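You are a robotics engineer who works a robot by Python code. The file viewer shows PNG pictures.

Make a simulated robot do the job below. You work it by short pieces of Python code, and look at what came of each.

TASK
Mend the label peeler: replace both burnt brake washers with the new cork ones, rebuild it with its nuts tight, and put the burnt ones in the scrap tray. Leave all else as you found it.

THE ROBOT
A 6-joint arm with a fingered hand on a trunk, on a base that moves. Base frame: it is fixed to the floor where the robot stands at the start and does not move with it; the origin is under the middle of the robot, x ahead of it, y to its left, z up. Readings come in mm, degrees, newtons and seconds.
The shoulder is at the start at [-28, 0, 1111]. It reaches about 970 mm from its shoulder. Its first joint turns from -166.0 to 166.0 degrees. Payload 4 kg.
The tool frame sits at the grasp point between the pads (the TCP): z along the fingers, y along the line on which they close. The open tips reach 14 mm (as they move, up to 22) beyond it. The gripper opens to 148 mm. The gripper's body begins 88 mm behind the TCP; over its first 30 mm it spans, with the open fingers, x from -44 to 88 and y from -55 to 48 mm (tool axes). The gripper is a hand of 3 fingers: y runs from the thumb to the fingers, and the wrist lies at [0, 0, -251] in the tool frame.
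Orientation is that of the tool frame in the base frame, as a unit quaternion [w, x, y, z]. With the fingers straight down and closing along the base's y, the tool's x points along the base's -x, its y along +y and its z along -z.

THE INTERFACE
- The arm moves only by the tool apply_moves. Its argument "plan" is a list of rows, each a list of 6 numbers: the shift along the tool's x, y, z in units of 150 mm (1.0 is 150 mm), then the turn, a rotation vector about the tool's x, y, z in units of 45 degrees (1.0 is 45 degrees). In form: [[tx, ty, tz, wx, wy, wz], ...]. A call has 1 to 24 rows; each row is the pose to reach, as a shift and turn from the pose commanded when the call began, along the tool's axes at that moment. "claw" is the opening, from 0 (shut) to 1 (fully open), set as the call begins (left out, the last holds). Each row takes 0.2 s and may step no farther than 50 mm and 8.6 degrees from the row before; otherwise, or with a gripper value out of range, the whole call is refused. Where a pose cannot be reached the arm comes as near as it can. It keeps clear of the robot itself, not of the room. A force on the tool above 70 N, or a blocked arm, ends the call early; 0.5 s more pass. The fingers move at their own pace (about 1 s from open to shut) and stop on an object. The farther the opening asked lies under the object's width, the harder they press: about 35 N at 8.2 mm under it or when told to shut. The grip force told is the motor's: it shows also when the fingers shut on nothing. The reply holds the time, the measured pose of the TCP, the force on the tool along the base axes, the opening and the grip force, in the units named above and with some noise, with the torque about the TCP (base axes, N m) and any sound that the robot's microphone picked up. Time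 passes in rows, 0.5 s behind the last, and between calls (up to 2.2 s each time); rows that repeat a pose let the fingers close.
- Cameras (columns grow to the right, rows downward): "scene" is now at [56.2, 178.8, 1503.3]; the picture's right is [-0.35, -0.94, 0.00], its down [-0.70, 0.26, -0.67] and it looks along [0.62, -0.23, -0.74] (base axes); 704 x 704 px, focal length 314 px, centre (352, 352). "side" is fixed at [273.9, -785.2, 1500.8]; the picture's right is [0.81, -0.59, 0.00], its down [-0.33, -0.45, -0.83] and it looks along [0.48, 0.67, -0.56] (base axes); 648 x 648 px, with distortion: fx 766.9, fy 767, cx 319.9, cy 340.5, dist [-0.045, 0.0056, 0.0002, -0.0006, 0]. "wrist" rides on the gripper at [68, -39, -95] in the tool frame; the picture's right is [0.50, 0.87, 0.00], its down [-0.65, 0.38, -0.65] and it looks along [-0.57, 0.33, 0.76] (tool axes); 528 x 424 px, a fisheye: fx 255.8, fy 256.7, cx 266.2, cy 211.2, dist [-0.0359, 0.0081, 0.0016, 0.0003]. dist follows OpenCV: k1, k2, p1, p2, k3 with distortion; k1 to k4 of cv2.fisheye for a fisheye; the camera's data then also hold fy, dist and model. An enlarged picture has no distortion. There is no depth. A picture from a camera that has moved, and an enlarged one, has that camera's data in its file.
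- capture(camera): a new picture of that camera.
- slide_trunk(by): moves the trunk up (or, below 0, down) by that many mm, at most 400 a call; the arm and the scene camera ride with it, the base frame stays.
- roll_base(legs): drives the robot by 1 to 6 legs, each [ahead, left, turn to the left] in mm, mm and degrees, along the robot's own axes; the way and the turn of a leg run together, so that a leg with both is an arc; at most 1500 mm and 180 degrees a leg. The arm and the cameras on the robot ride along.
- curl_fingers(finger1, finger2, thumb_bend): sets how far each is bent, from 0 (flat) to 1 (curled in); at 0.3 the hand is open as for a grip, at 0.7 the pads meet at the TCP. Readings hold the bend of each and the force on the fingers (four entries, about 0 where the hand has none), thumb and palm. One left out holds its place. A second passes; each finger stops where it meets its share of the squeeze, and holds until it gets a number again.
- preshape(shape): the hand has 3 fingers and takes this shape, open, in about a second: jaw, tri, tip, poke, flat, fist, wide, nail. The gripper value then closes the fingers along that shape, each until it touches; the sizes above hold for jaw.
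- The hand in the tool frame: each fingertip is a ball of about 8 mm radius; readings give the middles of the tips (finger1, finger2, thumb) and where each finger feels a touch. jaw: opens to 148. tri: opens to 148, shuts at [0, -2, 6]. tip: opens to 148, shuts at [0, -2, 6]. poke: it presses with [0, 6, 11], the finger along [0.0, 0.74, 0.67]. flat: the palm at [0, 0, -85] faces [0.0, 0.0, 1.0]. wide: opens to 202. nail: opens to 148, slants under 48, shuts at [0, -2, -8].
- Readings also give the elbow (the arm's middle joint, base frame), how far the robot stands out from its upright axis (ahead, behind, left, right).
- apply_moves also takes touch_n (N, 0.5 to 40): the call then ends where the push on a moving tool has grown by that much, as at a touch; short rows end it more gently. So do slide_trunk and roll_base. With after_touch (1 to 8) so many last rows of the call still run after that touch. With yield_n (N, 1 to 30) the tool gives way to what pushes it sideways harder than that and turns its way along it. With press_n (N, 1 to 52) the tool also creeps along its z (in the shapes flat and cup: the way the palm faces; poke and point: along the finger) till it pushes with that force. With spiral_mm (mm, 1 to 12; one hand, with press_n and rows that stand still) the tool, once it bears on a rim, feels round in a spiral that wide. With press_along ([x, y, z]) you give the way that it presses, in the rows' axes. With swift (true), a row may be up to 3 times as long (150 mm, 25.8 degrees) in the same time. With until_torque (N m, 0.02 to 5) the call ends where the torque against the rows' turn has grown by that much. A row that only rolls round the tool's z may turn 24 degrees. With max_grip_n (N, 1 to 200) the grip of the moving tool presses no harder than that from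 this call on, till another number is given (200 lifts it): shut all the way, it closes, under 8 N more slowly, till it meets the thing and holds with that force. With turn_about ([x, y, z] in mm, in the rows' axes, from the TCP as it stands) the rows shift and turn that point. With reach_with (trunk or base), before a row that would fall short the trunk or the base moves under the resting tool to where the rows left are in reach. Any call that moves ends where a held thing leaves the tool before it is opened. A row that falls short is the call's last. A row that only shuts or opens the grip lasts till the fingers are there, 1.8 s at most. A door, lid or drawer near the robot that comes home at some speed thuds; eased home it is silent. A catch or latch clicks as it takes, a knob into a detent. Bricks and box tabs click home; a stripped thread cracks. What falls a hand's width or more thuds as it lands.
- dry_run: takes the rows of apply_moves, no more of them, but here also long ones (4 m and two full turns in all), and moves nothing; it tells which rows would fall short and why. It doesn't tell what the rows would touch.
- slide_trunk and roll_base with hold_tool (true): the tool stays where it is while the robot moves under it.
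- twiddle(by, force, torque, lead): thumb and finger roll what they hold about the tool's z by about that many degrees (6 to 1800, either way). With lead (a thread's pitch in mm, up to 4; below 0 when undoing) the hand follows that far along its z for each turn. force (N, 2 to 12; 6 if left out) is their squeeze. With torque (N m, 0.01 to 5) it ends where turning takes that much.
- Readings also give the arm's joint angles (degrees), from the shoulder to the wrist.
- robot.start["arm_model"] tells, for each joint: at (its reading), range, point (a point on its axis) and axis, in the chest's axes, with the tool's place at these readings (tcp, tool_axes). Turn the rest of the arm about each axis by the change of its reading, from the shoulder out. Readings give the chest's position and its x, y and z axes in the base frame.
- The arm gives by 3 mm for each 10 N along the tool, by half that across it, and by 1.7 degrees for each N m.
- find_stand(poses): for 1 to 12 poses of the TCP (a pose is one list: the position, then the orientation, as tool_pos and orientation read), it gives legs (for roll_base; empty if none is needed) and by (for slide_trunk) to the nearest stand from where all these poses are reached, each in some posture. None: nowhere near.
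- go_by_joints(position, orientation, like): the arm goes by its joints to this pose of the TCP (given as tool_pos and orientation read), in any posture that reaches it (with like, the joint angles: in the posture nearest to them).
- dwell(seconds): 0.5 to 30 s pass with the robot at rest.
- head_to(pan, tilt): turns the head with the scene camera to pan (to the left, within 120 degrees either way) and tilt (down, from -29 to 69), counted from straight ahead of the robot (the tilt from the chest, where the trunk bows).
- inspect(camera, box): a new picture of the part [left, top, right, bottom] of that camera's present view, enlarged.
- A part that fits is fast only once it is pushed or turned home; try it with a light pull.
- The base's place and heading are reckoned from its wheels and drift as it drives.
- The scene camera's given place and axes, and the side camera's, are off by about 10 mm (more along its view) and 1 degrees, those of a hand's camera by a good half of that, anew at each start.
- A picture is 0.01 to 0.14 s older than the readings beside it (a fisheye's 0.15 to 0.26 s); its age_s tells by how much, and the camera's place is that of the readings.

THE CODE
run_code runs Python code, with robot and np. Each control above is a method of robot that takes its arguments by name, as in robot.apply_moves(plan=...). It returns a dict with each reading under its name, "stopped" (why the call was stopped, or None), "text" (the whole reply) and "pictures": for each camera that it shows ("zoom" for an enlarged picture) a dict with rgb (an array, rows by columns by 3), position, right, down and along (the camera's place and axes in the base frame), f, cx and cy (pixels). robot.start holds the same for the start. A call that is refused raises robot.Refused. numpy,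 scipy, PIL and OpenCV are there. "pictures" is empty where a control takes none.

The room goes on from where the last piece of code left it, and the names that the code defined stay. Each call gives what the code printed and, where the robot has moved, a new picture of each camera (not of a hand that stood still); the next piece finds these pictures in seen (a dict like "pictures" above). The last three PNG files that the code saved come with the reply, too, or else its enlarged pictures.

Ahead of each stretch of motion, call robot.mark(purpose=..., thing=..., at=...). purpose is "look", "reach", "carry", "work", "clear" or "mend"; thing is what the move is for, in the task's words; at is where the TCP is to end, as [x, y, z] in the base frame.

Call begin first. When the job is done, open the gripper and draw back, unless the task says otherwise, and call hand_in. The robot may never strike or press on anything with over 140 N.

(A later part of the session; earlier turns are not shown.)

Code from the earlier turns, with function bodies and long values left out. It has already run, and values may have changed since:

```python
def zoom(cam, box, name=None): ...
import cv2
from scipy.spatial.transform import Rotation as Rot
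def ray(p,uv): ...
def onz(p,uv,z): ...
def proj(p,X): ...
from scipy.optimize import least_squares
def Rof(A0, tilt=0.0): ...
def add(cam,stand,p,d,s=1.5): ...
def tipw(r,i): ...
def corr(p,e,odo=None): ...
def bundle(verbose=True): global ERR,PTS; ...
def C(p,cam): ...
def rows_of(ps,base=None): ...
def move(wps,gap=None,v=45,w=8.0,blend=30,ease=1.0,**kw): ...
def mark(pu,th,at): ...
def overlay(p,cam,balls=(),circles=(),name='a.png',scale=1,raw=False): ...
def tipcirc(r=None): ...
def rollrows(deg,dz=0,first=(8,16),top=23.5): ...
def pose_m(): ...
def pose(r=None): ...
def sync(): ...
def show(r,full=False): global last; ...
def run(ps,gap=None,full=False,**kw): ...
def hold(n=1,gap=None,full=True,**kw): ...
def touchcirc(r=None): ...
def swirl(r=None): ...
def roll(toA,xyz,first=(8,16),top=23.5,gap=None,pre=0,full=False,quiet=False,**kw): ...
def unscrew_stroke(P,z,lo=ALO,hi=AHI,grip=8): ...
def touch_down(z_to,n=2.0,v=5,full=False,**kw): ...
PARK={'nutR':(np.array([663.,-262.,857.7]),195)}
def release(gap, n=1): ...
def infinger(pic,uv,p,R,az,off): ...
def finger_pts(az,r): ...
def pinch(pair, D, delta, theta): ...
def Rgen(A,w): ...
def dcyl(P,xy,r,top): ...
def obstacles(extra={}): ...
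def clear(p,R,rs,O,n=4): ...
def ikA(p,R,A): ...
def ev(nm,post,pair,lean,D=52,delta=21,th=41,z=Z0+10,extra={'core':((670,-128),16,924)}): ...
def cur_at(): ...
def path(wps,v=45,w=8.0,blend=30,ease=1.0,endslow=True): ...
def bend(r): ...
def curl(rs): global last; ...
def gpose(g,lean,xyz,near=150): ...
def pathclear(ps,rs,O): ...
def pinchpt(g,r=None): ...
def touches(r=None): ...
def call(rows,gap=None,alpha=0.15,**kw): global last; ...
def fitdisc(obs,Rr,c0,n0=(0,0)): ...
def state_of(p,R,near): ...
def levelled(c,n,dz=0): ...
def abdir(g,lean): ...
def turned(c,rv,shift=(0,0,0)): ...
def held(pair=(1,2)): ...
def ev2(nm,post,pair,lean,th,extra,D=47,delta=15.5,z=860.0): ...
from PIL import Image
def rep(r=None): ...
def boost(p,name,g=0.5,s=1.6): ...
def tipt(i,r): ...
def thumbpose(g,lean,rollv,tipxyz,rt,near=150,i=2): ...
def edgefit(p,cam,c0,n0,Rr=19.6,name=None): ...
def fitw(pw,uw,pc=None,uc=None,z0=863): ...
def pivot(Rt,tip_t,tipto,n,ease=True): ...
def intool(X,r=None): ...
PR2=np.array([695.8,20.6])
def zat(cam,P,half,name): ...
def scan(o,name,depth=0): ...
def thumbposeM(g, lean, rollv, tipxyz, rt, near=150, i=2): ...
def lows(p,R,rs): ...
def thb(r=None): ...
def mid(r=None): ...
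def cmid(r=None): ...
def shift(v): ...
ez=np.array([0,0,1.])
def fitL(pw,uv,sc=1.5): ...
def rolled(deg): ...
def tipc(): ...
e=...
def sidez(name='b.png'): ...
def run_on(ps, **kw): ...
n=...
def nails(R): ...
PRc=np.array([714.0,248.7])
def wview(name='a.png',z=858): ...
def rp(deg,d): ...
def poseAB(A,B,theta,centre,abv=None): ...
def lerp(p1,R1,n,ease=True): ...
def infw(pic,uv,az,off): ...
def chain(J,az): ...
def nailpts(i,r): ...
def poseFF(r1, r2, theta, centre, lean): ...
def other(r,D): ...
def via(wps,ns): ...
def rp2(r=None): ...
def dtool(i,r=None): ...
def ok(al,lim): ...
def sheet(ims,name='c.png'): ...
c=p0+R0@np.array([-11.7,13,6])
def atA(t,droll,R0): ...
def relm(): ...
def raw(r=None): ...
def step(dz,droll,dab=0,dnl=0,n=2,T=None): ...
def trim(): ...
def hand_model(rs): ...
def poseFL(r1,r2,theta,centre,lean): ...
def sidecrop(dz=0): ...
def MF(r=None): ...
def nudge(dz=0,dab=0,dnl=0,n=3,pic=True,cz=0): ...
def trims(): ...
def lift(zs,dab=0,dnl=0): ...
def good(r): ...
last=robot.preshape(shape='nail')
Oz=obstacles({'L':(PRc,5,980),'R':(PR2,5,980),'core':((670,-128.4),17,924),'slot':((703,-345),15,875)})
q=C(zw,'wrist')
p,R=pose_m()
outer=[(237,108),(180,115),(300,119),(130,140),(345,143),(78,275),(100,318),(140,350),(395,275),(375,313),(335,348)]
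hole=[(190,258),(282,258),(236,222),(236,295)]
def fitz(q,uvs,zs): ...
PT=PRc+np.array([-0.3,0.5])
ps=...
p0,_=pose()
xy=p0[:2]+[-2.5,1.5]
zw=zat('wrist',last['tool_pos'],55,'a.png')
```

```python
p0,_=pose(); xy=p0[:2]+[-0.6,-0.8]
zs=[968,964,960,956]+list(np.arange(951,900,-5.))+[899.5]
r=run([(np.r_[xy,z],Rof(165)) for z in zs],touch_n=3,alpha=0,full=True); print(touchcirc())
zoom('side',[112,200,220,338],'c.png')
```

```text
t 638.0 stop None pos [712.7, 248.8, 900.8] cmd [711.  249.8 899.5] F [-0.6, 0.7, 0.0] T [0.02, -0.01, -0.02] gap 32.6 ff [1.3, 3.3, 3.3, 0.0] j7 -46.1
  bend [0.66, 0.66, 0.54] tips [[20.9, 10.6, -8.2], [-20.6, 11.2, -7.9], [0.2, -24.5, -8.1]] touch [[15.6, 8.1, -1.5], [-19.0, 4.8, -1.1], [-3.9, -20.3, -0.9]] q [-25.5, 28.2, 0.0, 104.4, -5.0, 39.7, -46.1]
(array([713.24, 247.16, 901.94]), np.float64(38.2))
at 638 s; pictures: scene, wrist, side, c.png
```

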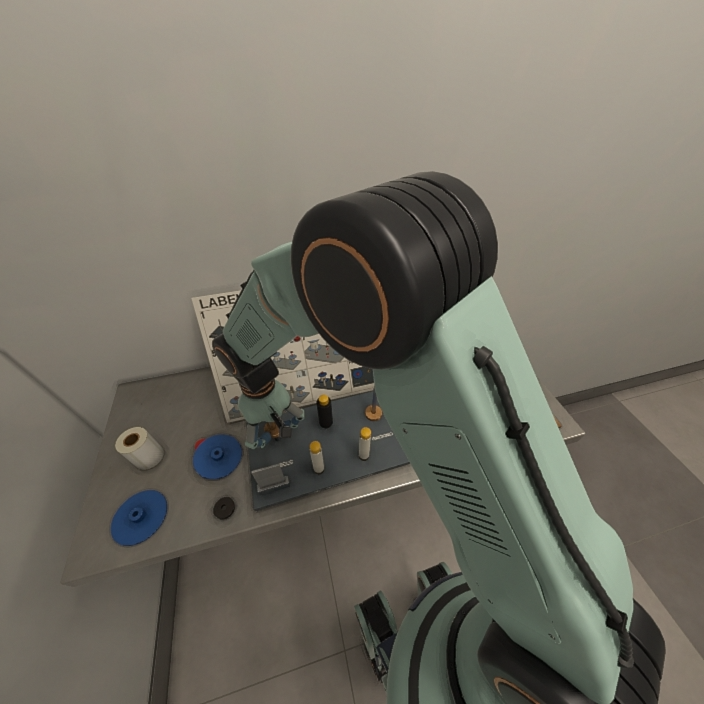

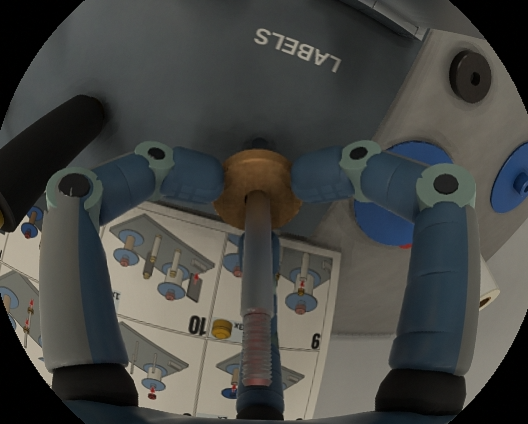

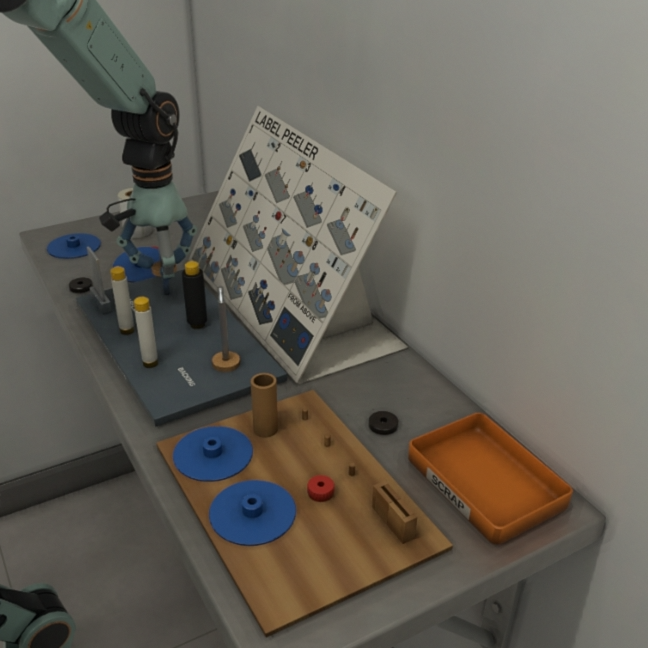

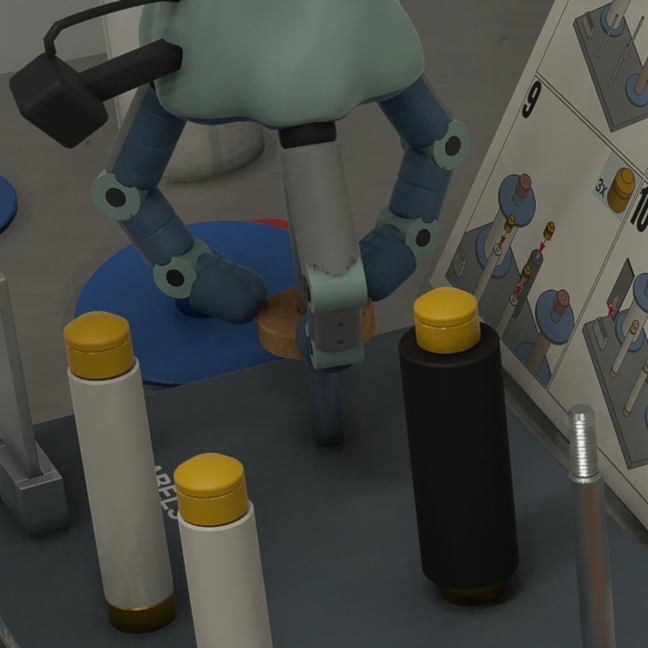

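```python
p0,_=pose()
mark('clear','new cork washer',[p0[0],p0[1]+40,1015])
release(48)
nF=np.array([-0.108,-0.151,0.983]); nF/=np.linalg.norm(nF)
def tilted(A,n):
    ax=np.cross(ez,n); s=np.linalg.norm(ax); return Rot.from_rotvec(ax/s*np.arcsin(s)).as_matrix()@Rof(A)
HF=np.array([723.2,376.9,860.6]); RFf=tilted(150,nF); sF=state_of(HF,RFf,150)
ps=path([(np.r_[p0[:2],1012],165,[0,0]),(np.array([700,345,1012.]),157,sF[2]*0.5)],v=38,blend=22,ease=1.2)
Oz=obstacles({'L':(PRc,5,980),'R':(PR2,5,980),'roll':((784.6,523.1),30,915)})
print(pathclear(ps,[33,33,33],Oz),clear(*ps[-1],[82,82,82],Oz,2),clear(HF,RFf,[36,36,36],Oz,3))
assert pathclear(ps[2:],[33,33,33],Oz)[0]>3
r=run_on(ps)
mark('reach','lower flange (left)',HF+nF*45)
last=robot.preshape(shape='tip'); show(last)
ps=path([(HF+nF*100,sF[1],sF[2]),(HF+nF*48,sF[1],sF[2])],v=26,blend=20,ease=1.0)
print(pathclear(ps,[82,82,82],Oz))
r=run(ps,gap=46,full=True,max_grip_n=8)
zw=zat('wrist',HF,110,'a.png')
zoom('side',[112,230,220,338],'c.png')
```

```text
(15.5, 'f1', 'L', 1) [(39.2, 'f2', 'L'), (65.8, 'f2', 'plate')] [(39.3, 'cam', 'plate'), (45.2, 'f1', 'card'), (47.3, 'palm', 'L')]
t 641.0 stop None pos [701.5, 345.5, 1013.7] cmd [ 700.2  345.1 1012.3] F [0.2, -0.3, -0.4] T [0.04, 0.0, 0.01] gap 48.5 ff [0.0, 0.0, 0.0, 0.0] j7 -30.1
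t 641.9 stop None pos [701.7, 345.4, 1013.4] cmd [ 700.2  345.1 1012.3] F [0.2, 0.3, 0.2] T [0.0, -0.02, 0.03] gap 141.3 ff [0.0, 0.1, 0.1, 0.1] j7 -30.3
(36.4, 'f1', 'card', 5)
t 643.6 stop None pos [719.5, 368.3, 907.9] cmd [718.2 369.5 907.8] F [-0.5, 1.1, 0.5] T [0.0, -0.03, -0.01] gap 54.9 ff [0.0, 0.0, 0.0, 0.0] j7 -24.6
  bend [0.57, 0.57, 0.53] tips [[27.4, 16.6, 5.9], [-28.1, 15.8, 5.2], [0.3, -37.9, 5.7]] touch None q [-34.9, 31.3, 0.0, 99.0, -1.6, 32.9, -24.6]
at 644 s; pictures: scene, wrist, side, a.png, c.png
```

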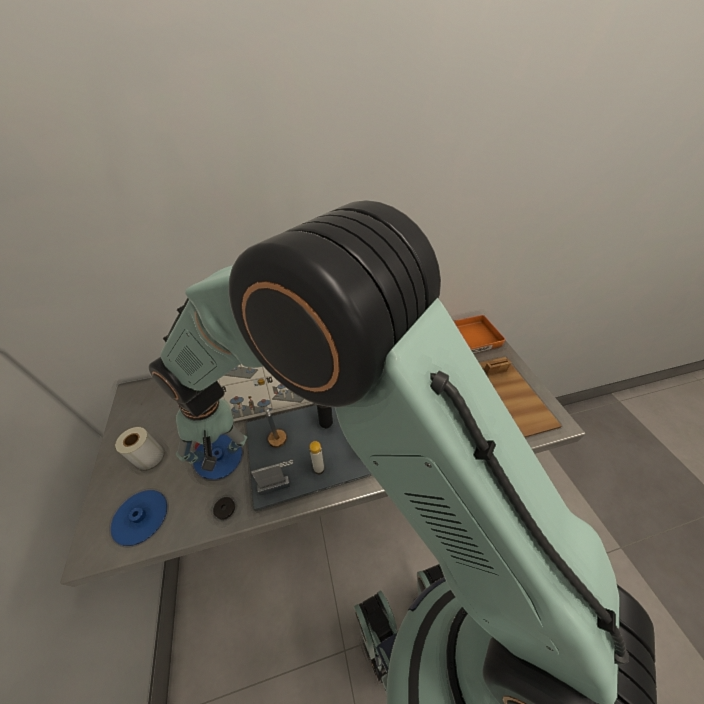

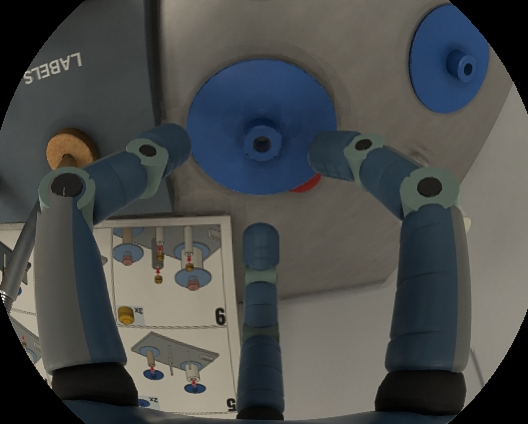

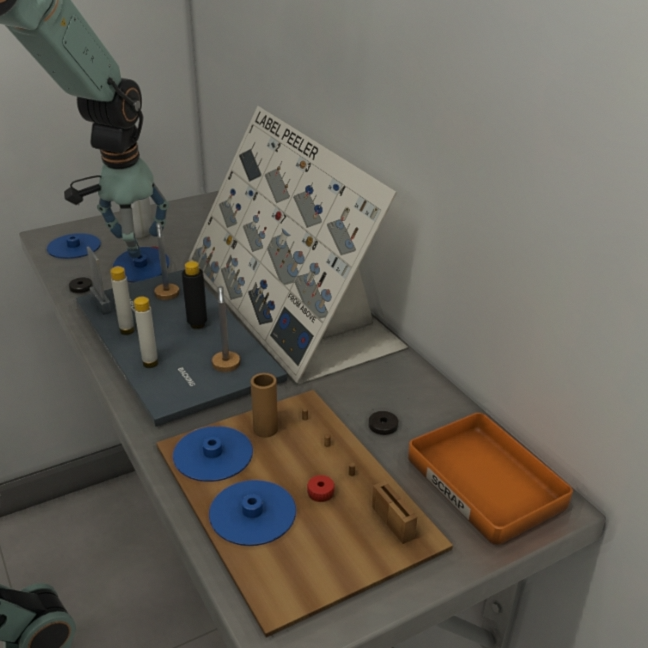

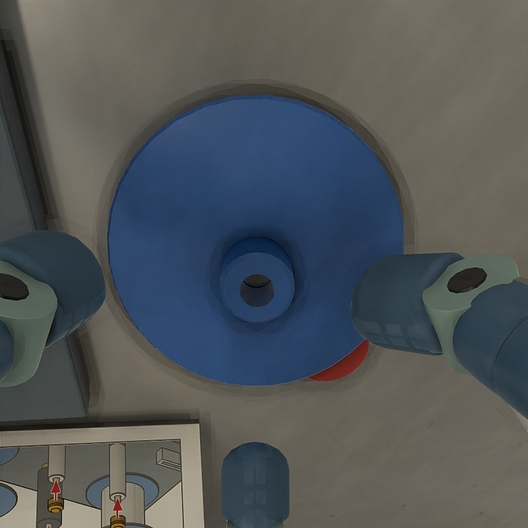

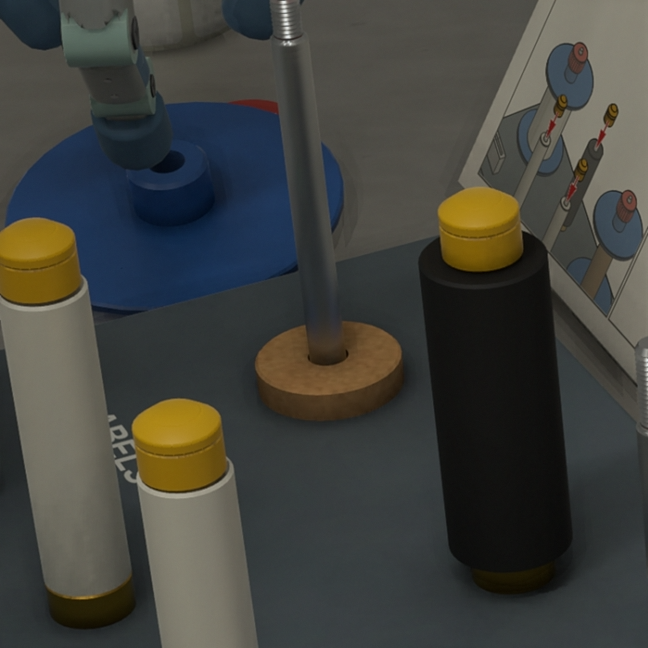

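```python
q=C(zw,'wrist'); im=zw['rgb'].astype(int)
mask=((im[...,2]-im[...,0])>45).astype(np.uint8)
# radial edge search
cen=np.array([257,240.]); pts=[]
for a in np.radians(np.arange(0,360,6)):
    d=np.array([np.cos(a),np.sin(a)]); rs=np.arange(120,175,0.25); P=cen+np.outer(rs,d)
    v=cv2.remap((im[...,2]-im[...,0]).astype(np.float32),P[:,0].astype(np.float32)[None],P[:,1].astype(np.float32)[None],cv2.INTER_LINEAR)[0]
    k=np.argmax(v<22)
    if v[-1]<12 and k>0 and not(0<np.degrees(a)<50): pts.append(P[k])
pts=np.array(pts); print(len(pts))
def fitD(q,pts,rad,c0,n0,fixn=False):
    O=q['position']; D=np.array([ray(q,u)[1] for u in pts])
    def f(x):
        n=np.array([x[3],x[4],1.]) if not fixn else n0/n0[2]; n=n/np.linalg.norm(n); t=((x[:3]-O)@n)/(D@n); return np.linalg.norm(O+D*t[:,None]-x[:3],axis=1)-rad
    s=least_squares(f,np.r_[c0,n0[:2]/n0[2]]); n=np.array([s.x[3],s.x[4],1.]); return s.x[:3].round(1),(n/np.linalg.norm(n)).round(3),s.fun.std().round(2)
print(fitD(q,pts,50,np.array([725,379.4,845.]),nF))
def onpl(q,uv,c,n): o,d=ray(q,uv); return o+d*((c-o)@n)/(d@n)
for dz in (-1,0,1,2): print(onpl(q,(257,290),HF+nF*(dz-1),nF).round(1))
overlay(zw,'wrist',balls=[(tipw(last,i),8) for i in range(3)],circles=[(HF-nF,12)],name='a.png',scale=1.5)
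```

```text
49
(array([726.2, 379.8, 844.9]), array([-0.113, -0.127,  0.986]), np.float64(0.07))
[725.5 377.9 859. ]
[725.  377.8 859.9]
[724.4 377.6 860.8]
[723.8 377.5 861.8]
at 644 s; pictures: a.png
```

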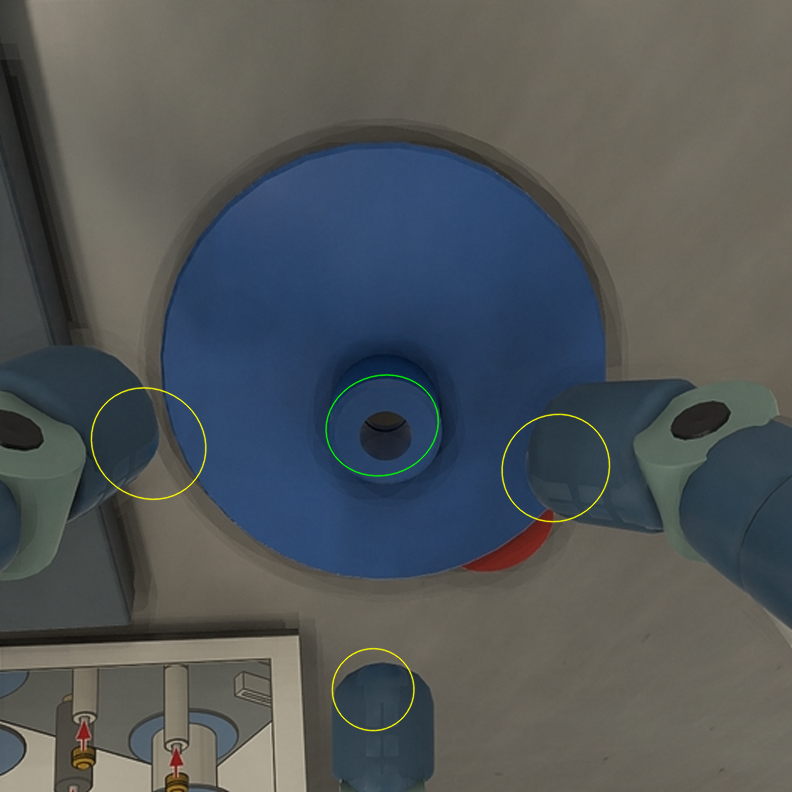

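```python
nF=np.array([-0.112,-0.133,0.985]); nF/=np.linalg.norm(nF); RFf=tilted(150,nF)
HF=np.array([724.0,378.0,861.3])
mark('reach','lower flange (left)',HF)
r=run([(HF+nF*d,RFf) for d in (38,24,12,5,1,0)],full=True); print(touches())
assert np.linalg.norm(r['contact_force'])<6
r=hold(2,gap=0,max_grip_n=8); print(touches(),touchcirc())
mark('carry','lower flange (left)',[*PRc,1010])
r=run([(HF+nF*d,RFf) for d in (4,12,26,45)],full=True); print(touches(),touchcirc())
zw=zat('wrist',last['tool_pos'],150,'a.png')
zoom('side',[100,200,208,308],'c.png')
```

```text
t 645.3 stop None pos [726.7, 377.9, 862.4] cmd [724.4 378.  861.5] F [0.4, 0.8, -0.8] T [-0.02, 0.01, -0.01] gap 44.6 ff [0.1, 0.0, 0.0, 0.1] j7 -22.3
  bend [0.58, 0.58, 0.58] tips [[27.6, 15.0, 5.6], [-26.7, 15.9, 6.3], [0.4, -30.5, 6.2]] touch None q [-35.3, 37.4, 0.0, 96.6, -4.0, 29.8, -22.3]
([], [[710.8, 405.3, 858.7], [758.3, 378.9, 859.5], [712.0, 352.9, 851.2]])
t 647.0 stop None pos [726.8, 377.9, 862.4] cmd [724.8 378.  861.6] F [0.4, -0.2, -0.9] T [0.02, -0.01, 0.01] gap 18.8 ff [7.7, 7.0, 7.1, 0.0] j7 -22.3
  bend [0.64, 0.66, 0.65] tips [[16.1, 8.6, 4.7], [-12.8, 7.9, 6.3], [0.5, -16.2, 4.7]] touch [[12.1, 6.0, 5.2], [-8.9, 5.6, 6.0], [0.4, -11.1, 6.4]] q [-35.3, 37.4, 0.0, 96.6, -4.0, 29.8, -22.3]
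([[719.8, 389.8, 858.0], [737.9, 379.0, 857.7], [721.7, 369.5, 854.2]], [[717.6, 394.0, 858.8], [742.4, 379.1, 857.8], [718.9, 364.9, 855.0]]) (array([726.31, 380.13, 856.62]), np.float64(23.3))
t 648.3 stop None pos [721.0, 371.3, 905.9] cmd [719.3 371.9 905.7] F [-0.6, -0.3, -0.4] T [0.01, 0.03, -0.02] gap 18.9 ff [7.7, 7.0, 7.0, 0.0] j7 -22.5
  bend [0.64, 0.66, 0.65] tips [[16.1, 8.6, 4.7], [-12.8, 7.9, 6.3], [0.5, -16.2, 4.7]] touch [[12.2, 6.1, 4.8], [-8.4, 5.5, 6.1], [0.3, -10.7, 6.4]] q [-35.5, 32.0, 0.0, 98.1, -3.7, 33.6, -22.5]
([[714.0, 383.3, 901.9], [731.6, 372.6, 901.0], [716.2, 363.2, 897.8]], [[711.8, 387.4, 902.3], [736.6, 372.5, 901.3], [713.1, 358.3, 898.5]]) (array([720.27, 373.79, 900.23]), np.float64(22.8))
at 648 s; pictures: scene, wrist, side, a.png, c.png
```

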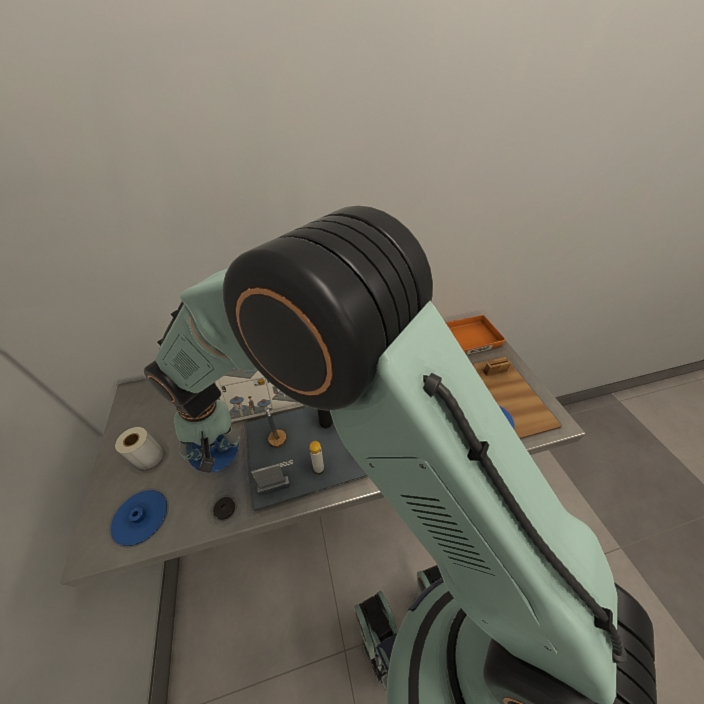

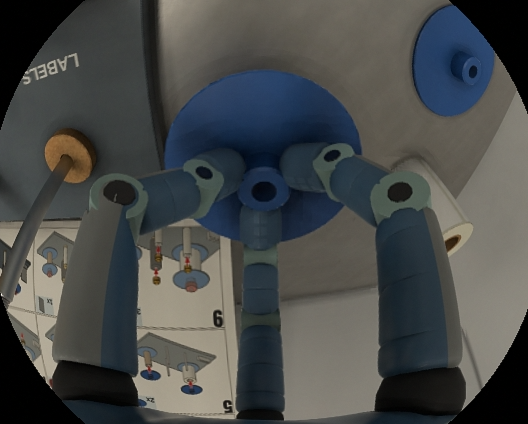

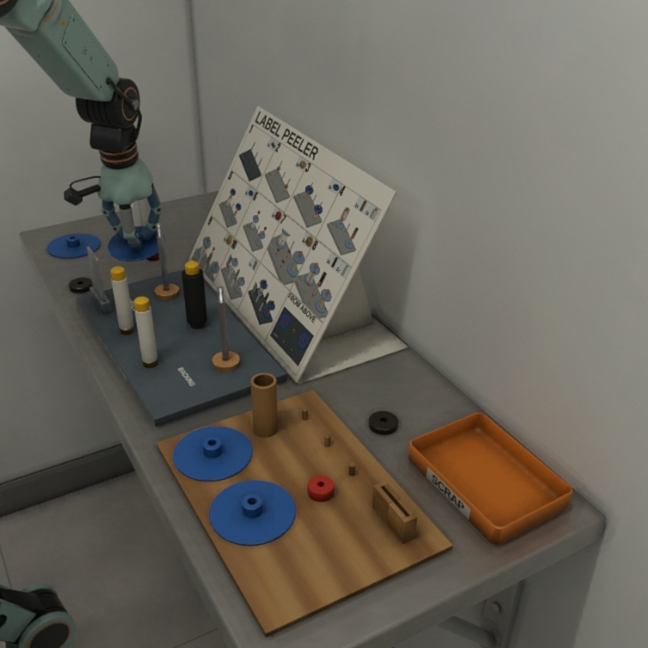

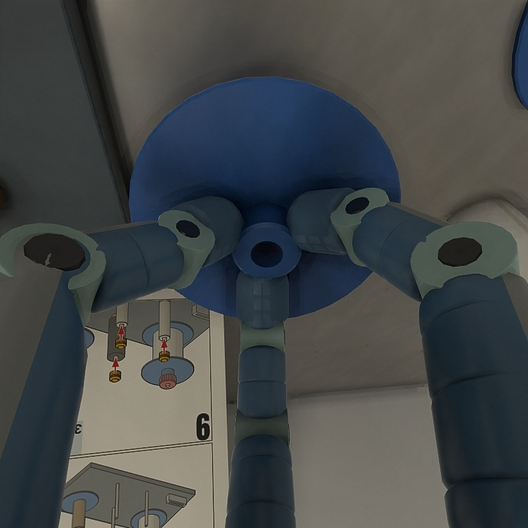

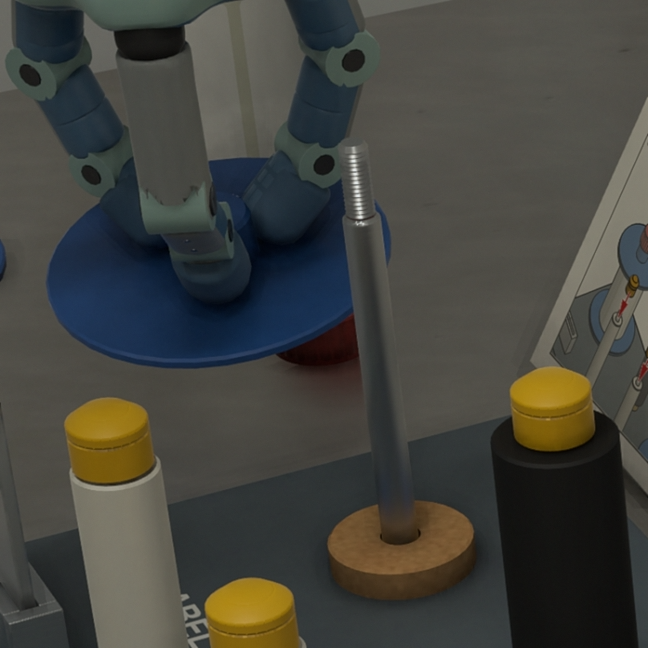

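```python
def rimfit(zw,c0,n0,rad=50,cam='wrist',win=7,it=2,show_='a.png'):
    q=C(zw,cam); im=zw['rgb'].astype(np.float32); S=cv2.GaussianBlur((im[...,2]-im[...,0])/(im.sum(2)/3+10),(0,0),0.7)
    c,n=np.array(c0,float),np.array(n0,float)
    for _ in range(it):
        a=np.cross(n,[1,0,0]); a/=np.linalg.norm(a); b=np.cross(n,a); th=np.radians(np.arange(0,360,4))
        U=np.array(proj(q,c+rad*(np.outer(np.cos(th),a)+np.outer(np.sin(th),b)))); uc=U.mean(0); pts=[]
        for u in U:
            d=(u-uc)/np.linalg.norm(u-uc); P=(u+np.outer(np.arange(-win*2,win*2,0.25),d)).astype(np.float32)
            v=cv2.remap(S,P[:,0][None],P[:,1][None],cv2.INTER_LINEAR)[0]
            if v[:8].mean()>0.75 and v[-8:].mean()<0.2:
                pts.append(P[np.argmax(v<(v[:8].mean()+v[-8:].mean())/2)])
        pts=np.array(pts); c,n,e=fitD(q,pts,rad,c,n)
    v=zw['rgb'].copy()
    for u in pts: cv2.circle(v,(int(u[0]),int(u[1])),2,(255,255,0),-1)
    Image.fromarray(v).save(show_)
    return c,n,e,len(pts)
p,R=pose_m()
c,n,e,k=rimfit(zw,p+R[:,2]*16,-R[:,2]); print(c,n,e,k,'tool',(R.T@(c-p)).round(1),(R.T@n).round(3))
im=zw['rgb'].astype(float); print([((im[y,x,2]-im[y,x,0])/(im[y,x].sum()/3+10)).round(2) for x,y in ((265,100),(150,190),(390,180),(190,295),(340,285),(120,280),(265,50))])
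```

```text
Traceback (most recent call last):
  File "code296", line 18, in <module>
    c,n,e,k=rimfit(zw,p+R[:,2]*16,-R[:,2]); print(c,n,e,k,'tool',(R.T@(c-p)).round(1),(R.T@n).round(3))
            ~~~~~~^^^^^^^^^^^^^^^^^^^^^^^^
  File "code296", line 12, in rimfit
    pts=np.array(pts); c,n,e=fitD(q,pts,rad,c,n)
                             ~~~~^^^^^^^^^^^^^^^
  File "code294", line 16, in fitD
    s=least_squares(f,np.r_[c0,n0[:2]/n0[2]]); n=np.array([s.x[3],s.x[4],1.]); return s.x[:3].round(1),(n/np.linalg.norm(n)).round(3),s.fun.std().round(2)
  File "code294", line 15, in f
    n=np.array([x[3],x[4],1.]) if not fixn else n0/n0[2]; n=n/np.linalg.norm(n); t=((x[:3]-O)@n)/(D@n); return np.linalg.norm(O+D*t[:,None]-x[:3],axis=1)-rad
                                                                                                  ~^~
ValueError: matmul: Input operand 1 has a mismatch in its core dimension 0, with gufunc signature (n?,k),(k,m?)->(n?,m?) (size 3 is different from 0)
at 648 s; pictures: none, as the robot has not moved
```

```python
im=zw['rgb'].astype(float); print([((im[y,x,2]-im[y,x,0])/(im[y,x].sum()/3+10)).round(2) for x,y in ((265,100),(150,190),(390,180),(190,295),(340,285),(120,280),(265,50))])
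def rimfit(zw,c0,n0,rad=50,cam='wrist',win=7,it=2,show_='a.png',hi=0.55,lo=0.15):
    q=C(zw,cam); im=zw['rgb'].astype(np.float32); S=cv2.GaussianBlur((im[...,2]-im[...,0])/(im.sum(2)/3+10),(0,0),0.7)
    c,n=np.array(c0,float),np.array(n0,float)
    for _ in range(it):
        a=np.cross(n,[1,0,0]); a/=np.linalg.norm(a); b=np.cross(n,a); th=np.radians(np.arange(0,360,4))
        U=np.array(proj(q,c+rad*(np.outer(np.cos(th),a)+np.outer(np.sin(th),b)))); uc=U.mean(0); pts=[]
        for u in U:
            d=(u-uc)/np.linalg.norm(u-uc); P=(u+np.outer(np.arange(-win*2,win*2,0.25),d)).astype(np.float32)
            v=cv2.remap(S,np.ascontiguousarray(P[:,0][None]),np.ascontiguousarray(P[:,1][None]),cv2.INTER_LINEAR)[0]
            if v[:8].mean()>hi and v[-8:].mean()<lo:
                pts.append(P[np.argmax(v<(v[:8].mean()+v[-8:].mean())/2)])
        pts=np.array(pts); c,n,e=fitD(q,pts,rad,c,n)
    v=zw['rgb'].copy()
    for u in pts: cv2.circle(v,(int(u[0]),int(u[1])),2,(255,255,0),-1)
    Image.fromarray(v).save(show_)
    return c,n,e,len(pts)
c,n,e,k=rimfit(zw,p+R[:,2]*16,-R[:,2]); print(c,n,e,k,'tool',(R.T@(c-p)).round(1),(R.T@n).round(3))
```

```text
[np.float64(0.74), np.float64(0.67), np.float64(0.73), np.float64(0.71), np.float64(0.67), np.float64(0.32), np.float64(-0.06)]
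[721.9 375.7 889.2] [-0.124 -0.116  0.986] 0.11 58 tool [ 1.9  1.4 17.1] [ 0.024  0.005 -1.   ]
at 648 s; pictures: a.png
```

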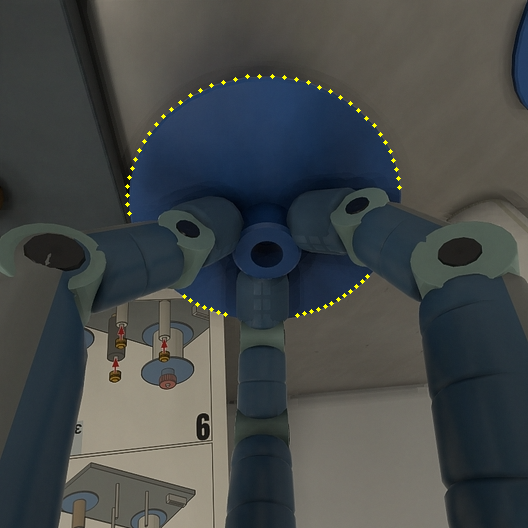

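```python
PLm=np.array([713.3,248.4]); EL=np.array([-1.4,0.7])   # post as measured; command minus measured there
def thread(Pm,offt,A,zbot,E,zhi):
    off=(Rof(A)@np.r_[offt,0])[:2]; return Pm-off, Pm-off+E
tm,tc=thread(PLm,[1.9,1.4],150,0,EL,0); print(tm,tc)
p0,A0,t0=cur_at()
ps=path([(np.r_[p0[:2]+[-4,-8],1018],150,[0,0]),(np.r_[tc,1020],150,[0,0]),(np.r_[tc,1004],150,[0,0])],v=34,blend=[32,14],ease=1.2)
print([p.round(0).tolist() for p,R in ps])
mark('carry','lower flange (left)',[*tc,899])
r=run(ps,full=True,alpha=0); print('err',pose_m()[0][:2]-tm)
zat('side',[*PRc,975],45,'c.png'); zw=zat('wrist',last['tool_pos'],150,'b.png')
p,R=pose_m(); c,n,e,k=rimfit(zw,p+R@[1.9,1.4,17],-R[:,2]); print(c,n,e,k,'tool',(R.T@(c-p)).round(1),(R.T@n).round(3))
```

```text
[714.24544827 246.23756443] [712.84544827 246.93756443]
[[719.0, 371.0, 916.0], [718.0, 369.0, 948.0], [717.0, 367.0, 979.0], [715.0, 358.0, 1009.0], [715.0, 328.0, 1019.0], [714.0, 297.0, 1019.0], [713.0, 265.0, 1020.0], [713.0, 247.0, 1012.0], [713.0, 247.0, 1004.0]]
t 650.5 stop None pos [713.7, 245.9, 1004.3] cmd [ 712.8  246.9 1004. ] F [-0.1, -0.4, -0.5] T [0.0, 0.01, 0.02] gap 18.2 ff [7.6, 6.6, 6.5, 0.0] j7 -31.8
  bend [0.64, 0.66, 0.65] tips [[16.4, 8.8, 6.4], [-12.8, 7.9, 6.3], [0.5, -16.2, 4.7]] touch [[11.8, 6.0, 6.3], [-6.6, 7.0, 5.6], [2.8, -10.0, 6.0]] q [-26.1, 18.4, 0.0, 100.7, -4.3, 53.3, -31.8]
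err [-0.54544827 -0.33756443]
[711.  247.9 988.9] [-0.02   0.027  0.999] 0.09 59 tool [ 3.4  0.3 15.4] [ 0.029  0.016 -0.999]
at 651 s; pictures: scene, wrist, side, c.png, b.png, a.png
```

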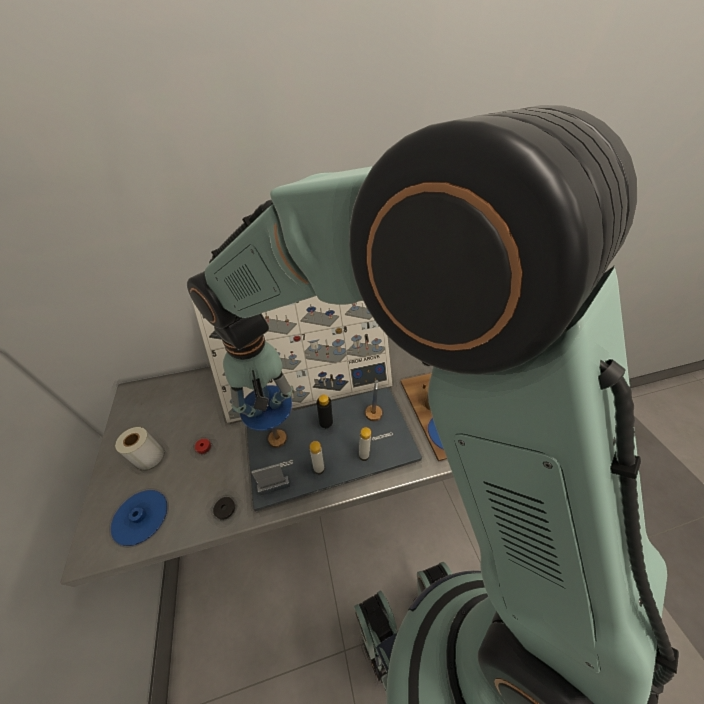

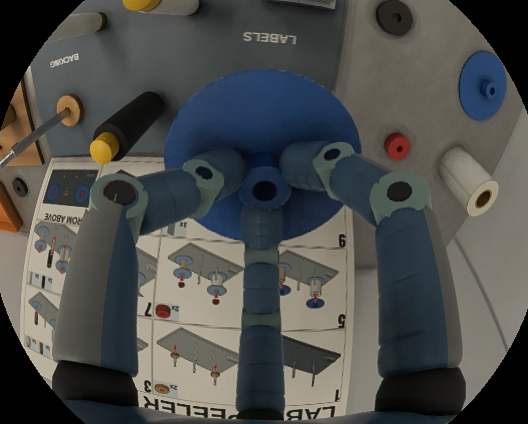

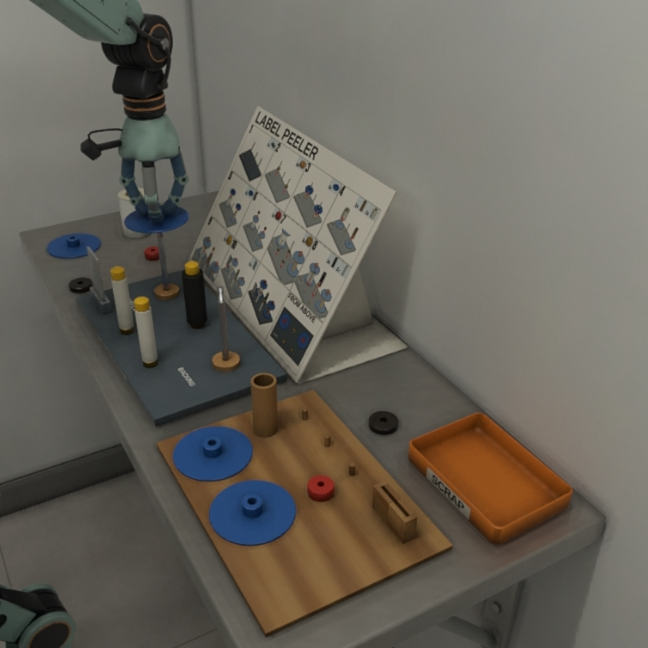

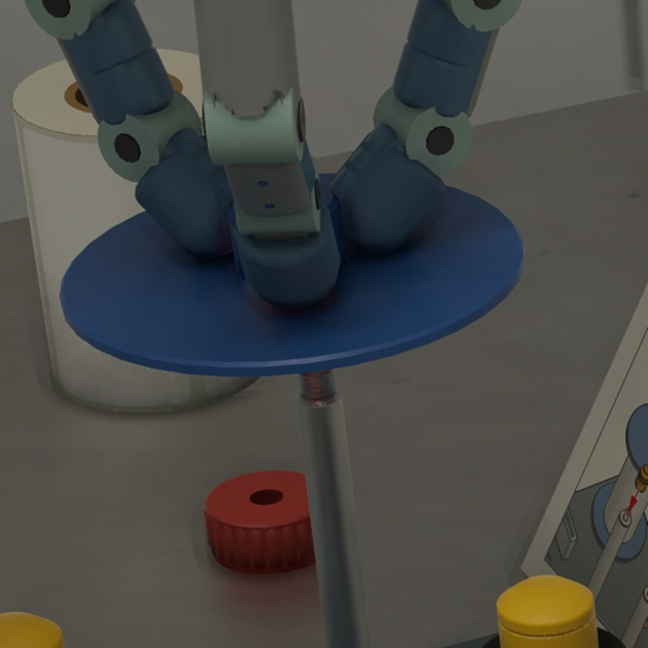

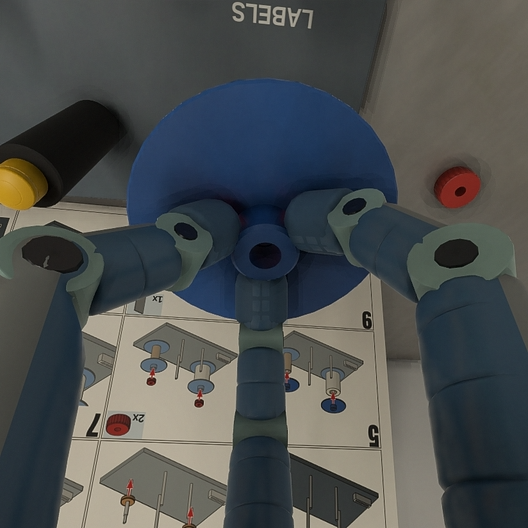

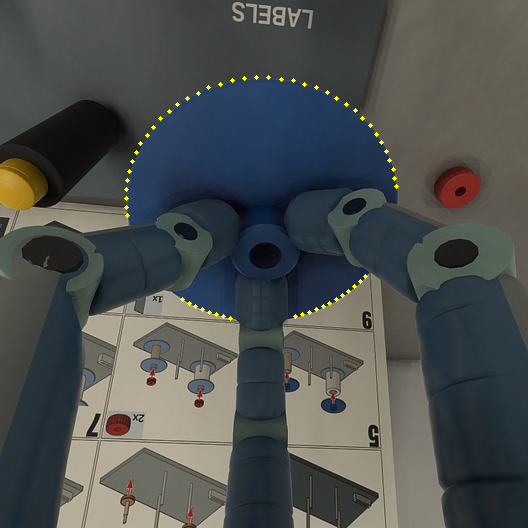

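```python
zs=zat('side',[*PRc,975],45,'c.png'); qs=C(zs,'side')
c2,n2,e2,k2=rimfit(zs,c,np.array([0,0,1.]),cam='side',win=9,hi=0.5,lo=0.2); print(c2,n2,e2,k2)
for z in (958.5,959.5,960.5): print('shoulder',onz(qs,(320.5,399),z).round(1))
print(proj(qs,np.array([[*PLm,959.5],[*PLm,905],[*PLm,980]])))
o,d=ray(qs,proj(qs,c2[None])[0]); print([(o+d*(z-o[2])/d[2]).round(1) for z in (986,987.5,989)])
```

```text
[708.3 244.2 989.8] [-0.029  0.006  1.   ] 0.85 63
shoulder [710.8 243.5 958.5]
shoulder [710.  241.6 959.5]
shoulder [709.2 239.7 960.5]
[[320.61141509 383.9140429 ]
 [346.72954578 601.25701814]
 [310.44272391 299.29490907]]
[array([711.4, 251.9, 986. ]), array([710.2, 248.9, 987.5]), array([708.9, 245.8, 989. ])]
at 651 s; pictures: c.png, a.png
```

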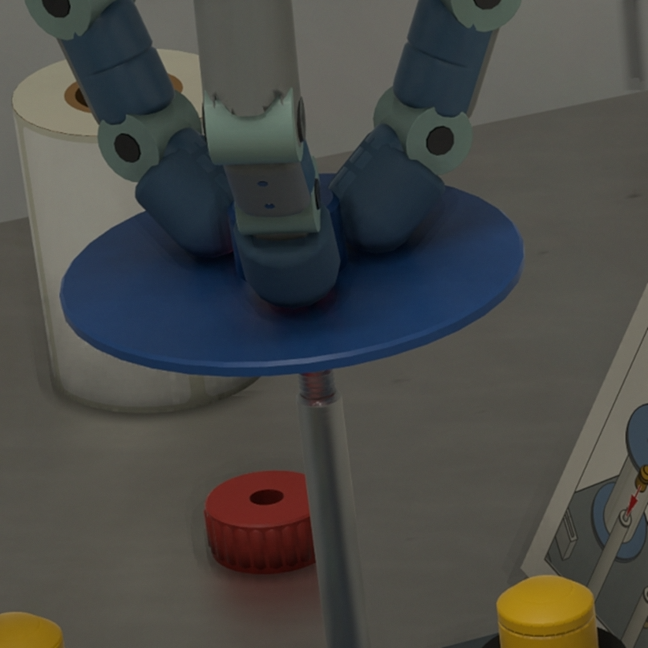

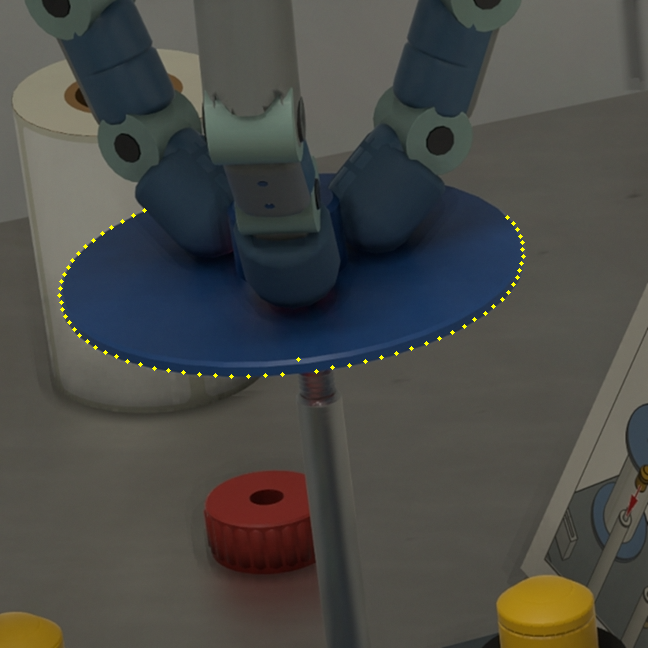

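```python
p0,_=pose(); xy=p0[:2]+[2.6,0.1]
r=run([(np.r_[xy,z],Rof(150)) for z in (1002.5,1000,997,993,989,985,981,977,973,969,965,961)],touch_n=3,alpha=0,full=True)
zw=zat('wrist',last['tool_pos'],55,'a.png')
```

```text
t 653.4 stop None pos [716.7, 247.8, 961.1] cmd [715.4 247.  961. ] F [-0.7, 1.2, 0.0] T [-0.05, 0.02, 0.0] gap 18.6 ff [8.0, 6.7, 6.5, 0.0] j7 -31.5
  bend [0.64, 0.66, 0.65] tips [[16.4, 8.8, 6.4], [-12.8, 7.9, 6.3], [0.5, -16.2, 4.7]] touch [[12.9, 6.3, 5.7], [-6.8, 6.3, 5.8], [1.8, -10.1, 6.2]] q [-25.7, 22.5, 0.0, 102.2, -4.7, 47.7, -31.5]
at 653 s; pictures: scene, wrist, side, a.png
```

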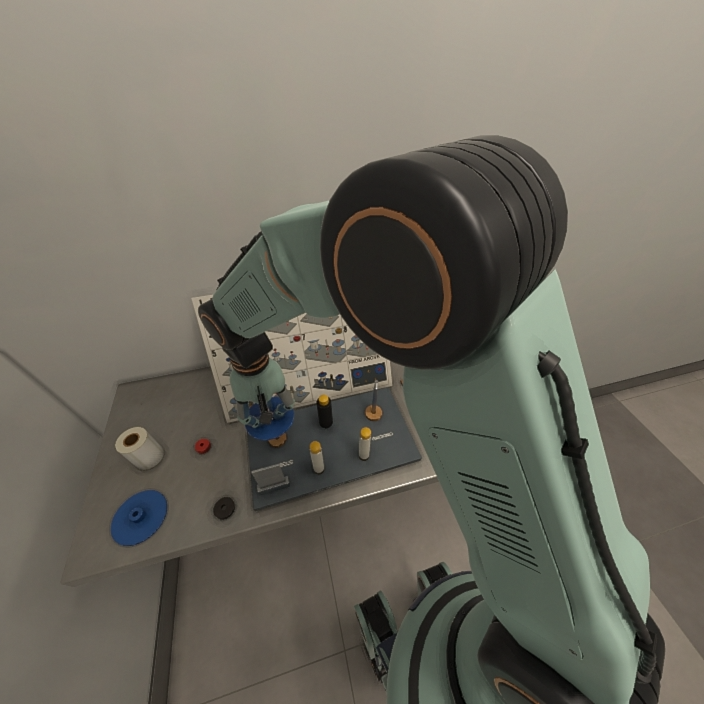

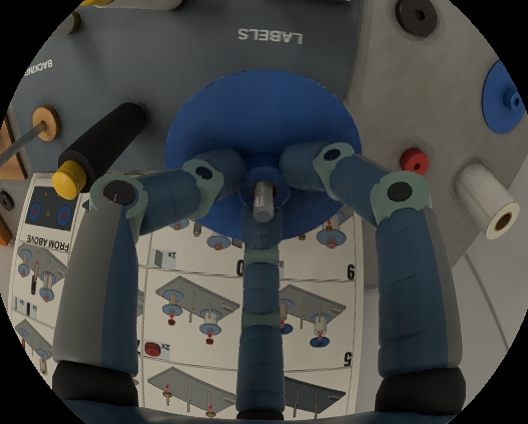

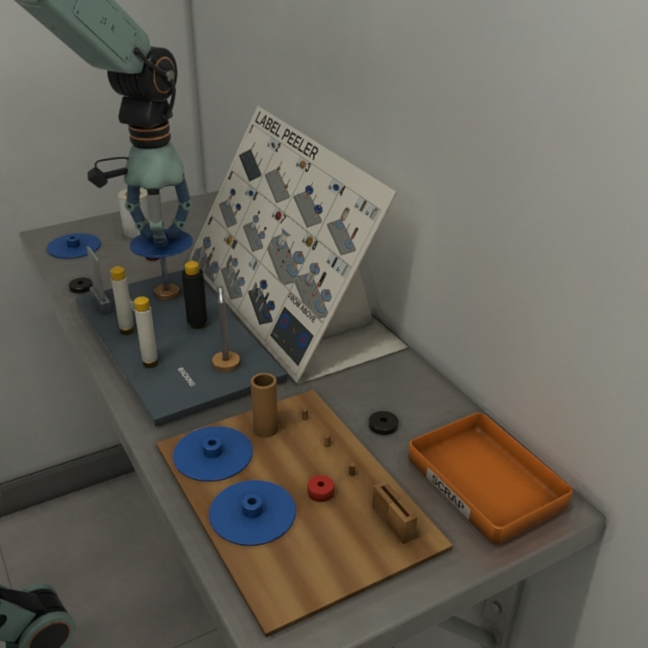

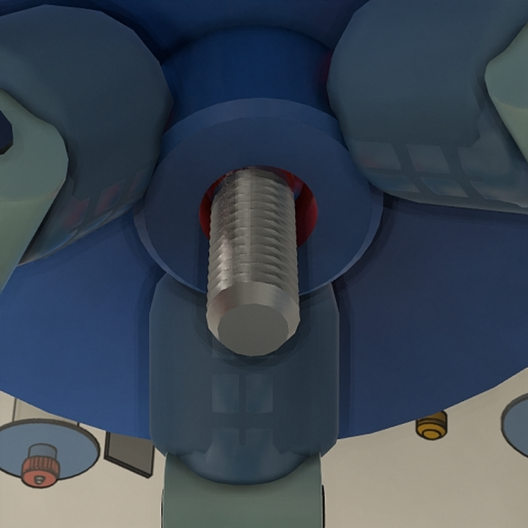

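```python
print(PARK)
p0,_=pose(); xy=p0[:2]+[-0.4,0.3]
r=run([(np.r_[xy,z],Rof(150)) for z in list(np.arange(956,900,-5.))+[899.5]],touch_n=4,alpha=0,full=True)
assert r['tool_pos'][2]<904
mark('clear','lower flange (left)',[*xy,1005])
release(60)
RL=np.array([784.6,523.1])
ps=path([(np.r_[xy,1012],150,[0,0]),(np.array([735,400,1015.]),158,[0,0]),(np.r_[RL,985],165,[0,0]),(np.r_[RL,945],165,[0,0])],v=42,blend=[22,50,30],ease=1.2)
print(pathclear(ps[:6],[40,40,40],Oz),pathclear(ps[5:],[52,52,52],Oz))
r=run_on(ps[:5])
mark('reach','label roll',[*RL,899])
r=run(ps[5:],gap=84,full=True)
zw=zat('wrist',[*RL,914],110,'a.png')
overlay(zw,'wrist',balls=[(tipw(last,i),8) for i in range(3)],circles=[([*RL,914.5],30),([*RL,914.5],12.5)],name='a.png',scale=1.5)
zoom('side',[112,230,220,338],'c.png')
```

```text
{'nutR': (array([ 663. , -262. ,  857.7]), 195), 'ufR': (array([ 590.4, -129.6,  861.5]), 180), 'coreR': (array([ 670. , -128.4,  913. ]), 180), 'lfR': (array([ 580. , -241. ,  861.5]), 180), 'nutL': (array([766.48199946, 410.30999337, 849.2       ]), 150), 'ufL': (array([657.7, 534.2, 852.1]), 165), 'roll': (array([784.6, 523.1, 899.1]), 165)}
t 656.3 stop None pos [716.7, 247.4, 900.4] cmd [715.  247.3 899.5] F [-1.2, 0.1, -0.4] T [-0.03, 0.01, -0.04] gap 19.0 ff [6.5, 4.3, 4.6, 0.0] j7 -30.9
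  bend [0.65, 0.66, 0.65] tips [[16.1, 9.5, 4.8], [-14.4, 8.2, 6.7], [0.2, -17.7, 6.6]] touch [[11.9, 6.0, 5.0], [-8.3, 6.0, 5.8], [1.6, -10.7, 5.6]] q [-25.4, 28.5, 0.0, 104.1, -5.4, 39.8, -30.9]
(18.5, 'f2', 'L', 3) (22.9, 'f0', 'roll', 6)
t 659.0 stop None pos [724.0, 324.4, 1013.5] cmd [ 724.7  322.5 1013.5] F [-0.5, -0.4, -0.2] T [0.02, 0.01, -0.01] gap 59.8 ff [0.0, 0.0, 0.0, 0.0] j7 -28.1
t 661.0 stop None pos [785.9, 525.6, 945.4] cmd [784.8 523.5 945.1] F [-0.2, -0.1, -0.2] T [-0.01, -0.01, 0.05] gap 83.6 ff [0.0, 0.0, 0.0, 0.1] j7 -30.7
  bend [0.47, 0.47, 0.47] tips [[43.1, 24.8, 5.8], [-42.8, 24.5, 6.3], [-0.5, -49.6, 5.4]] touch None q [-44.1, 66.3, 0.0, 22.7, -5.9, 84.9, -30.7]
at 661 s; pictures: scene, wrist, side, a.png, c.png
```

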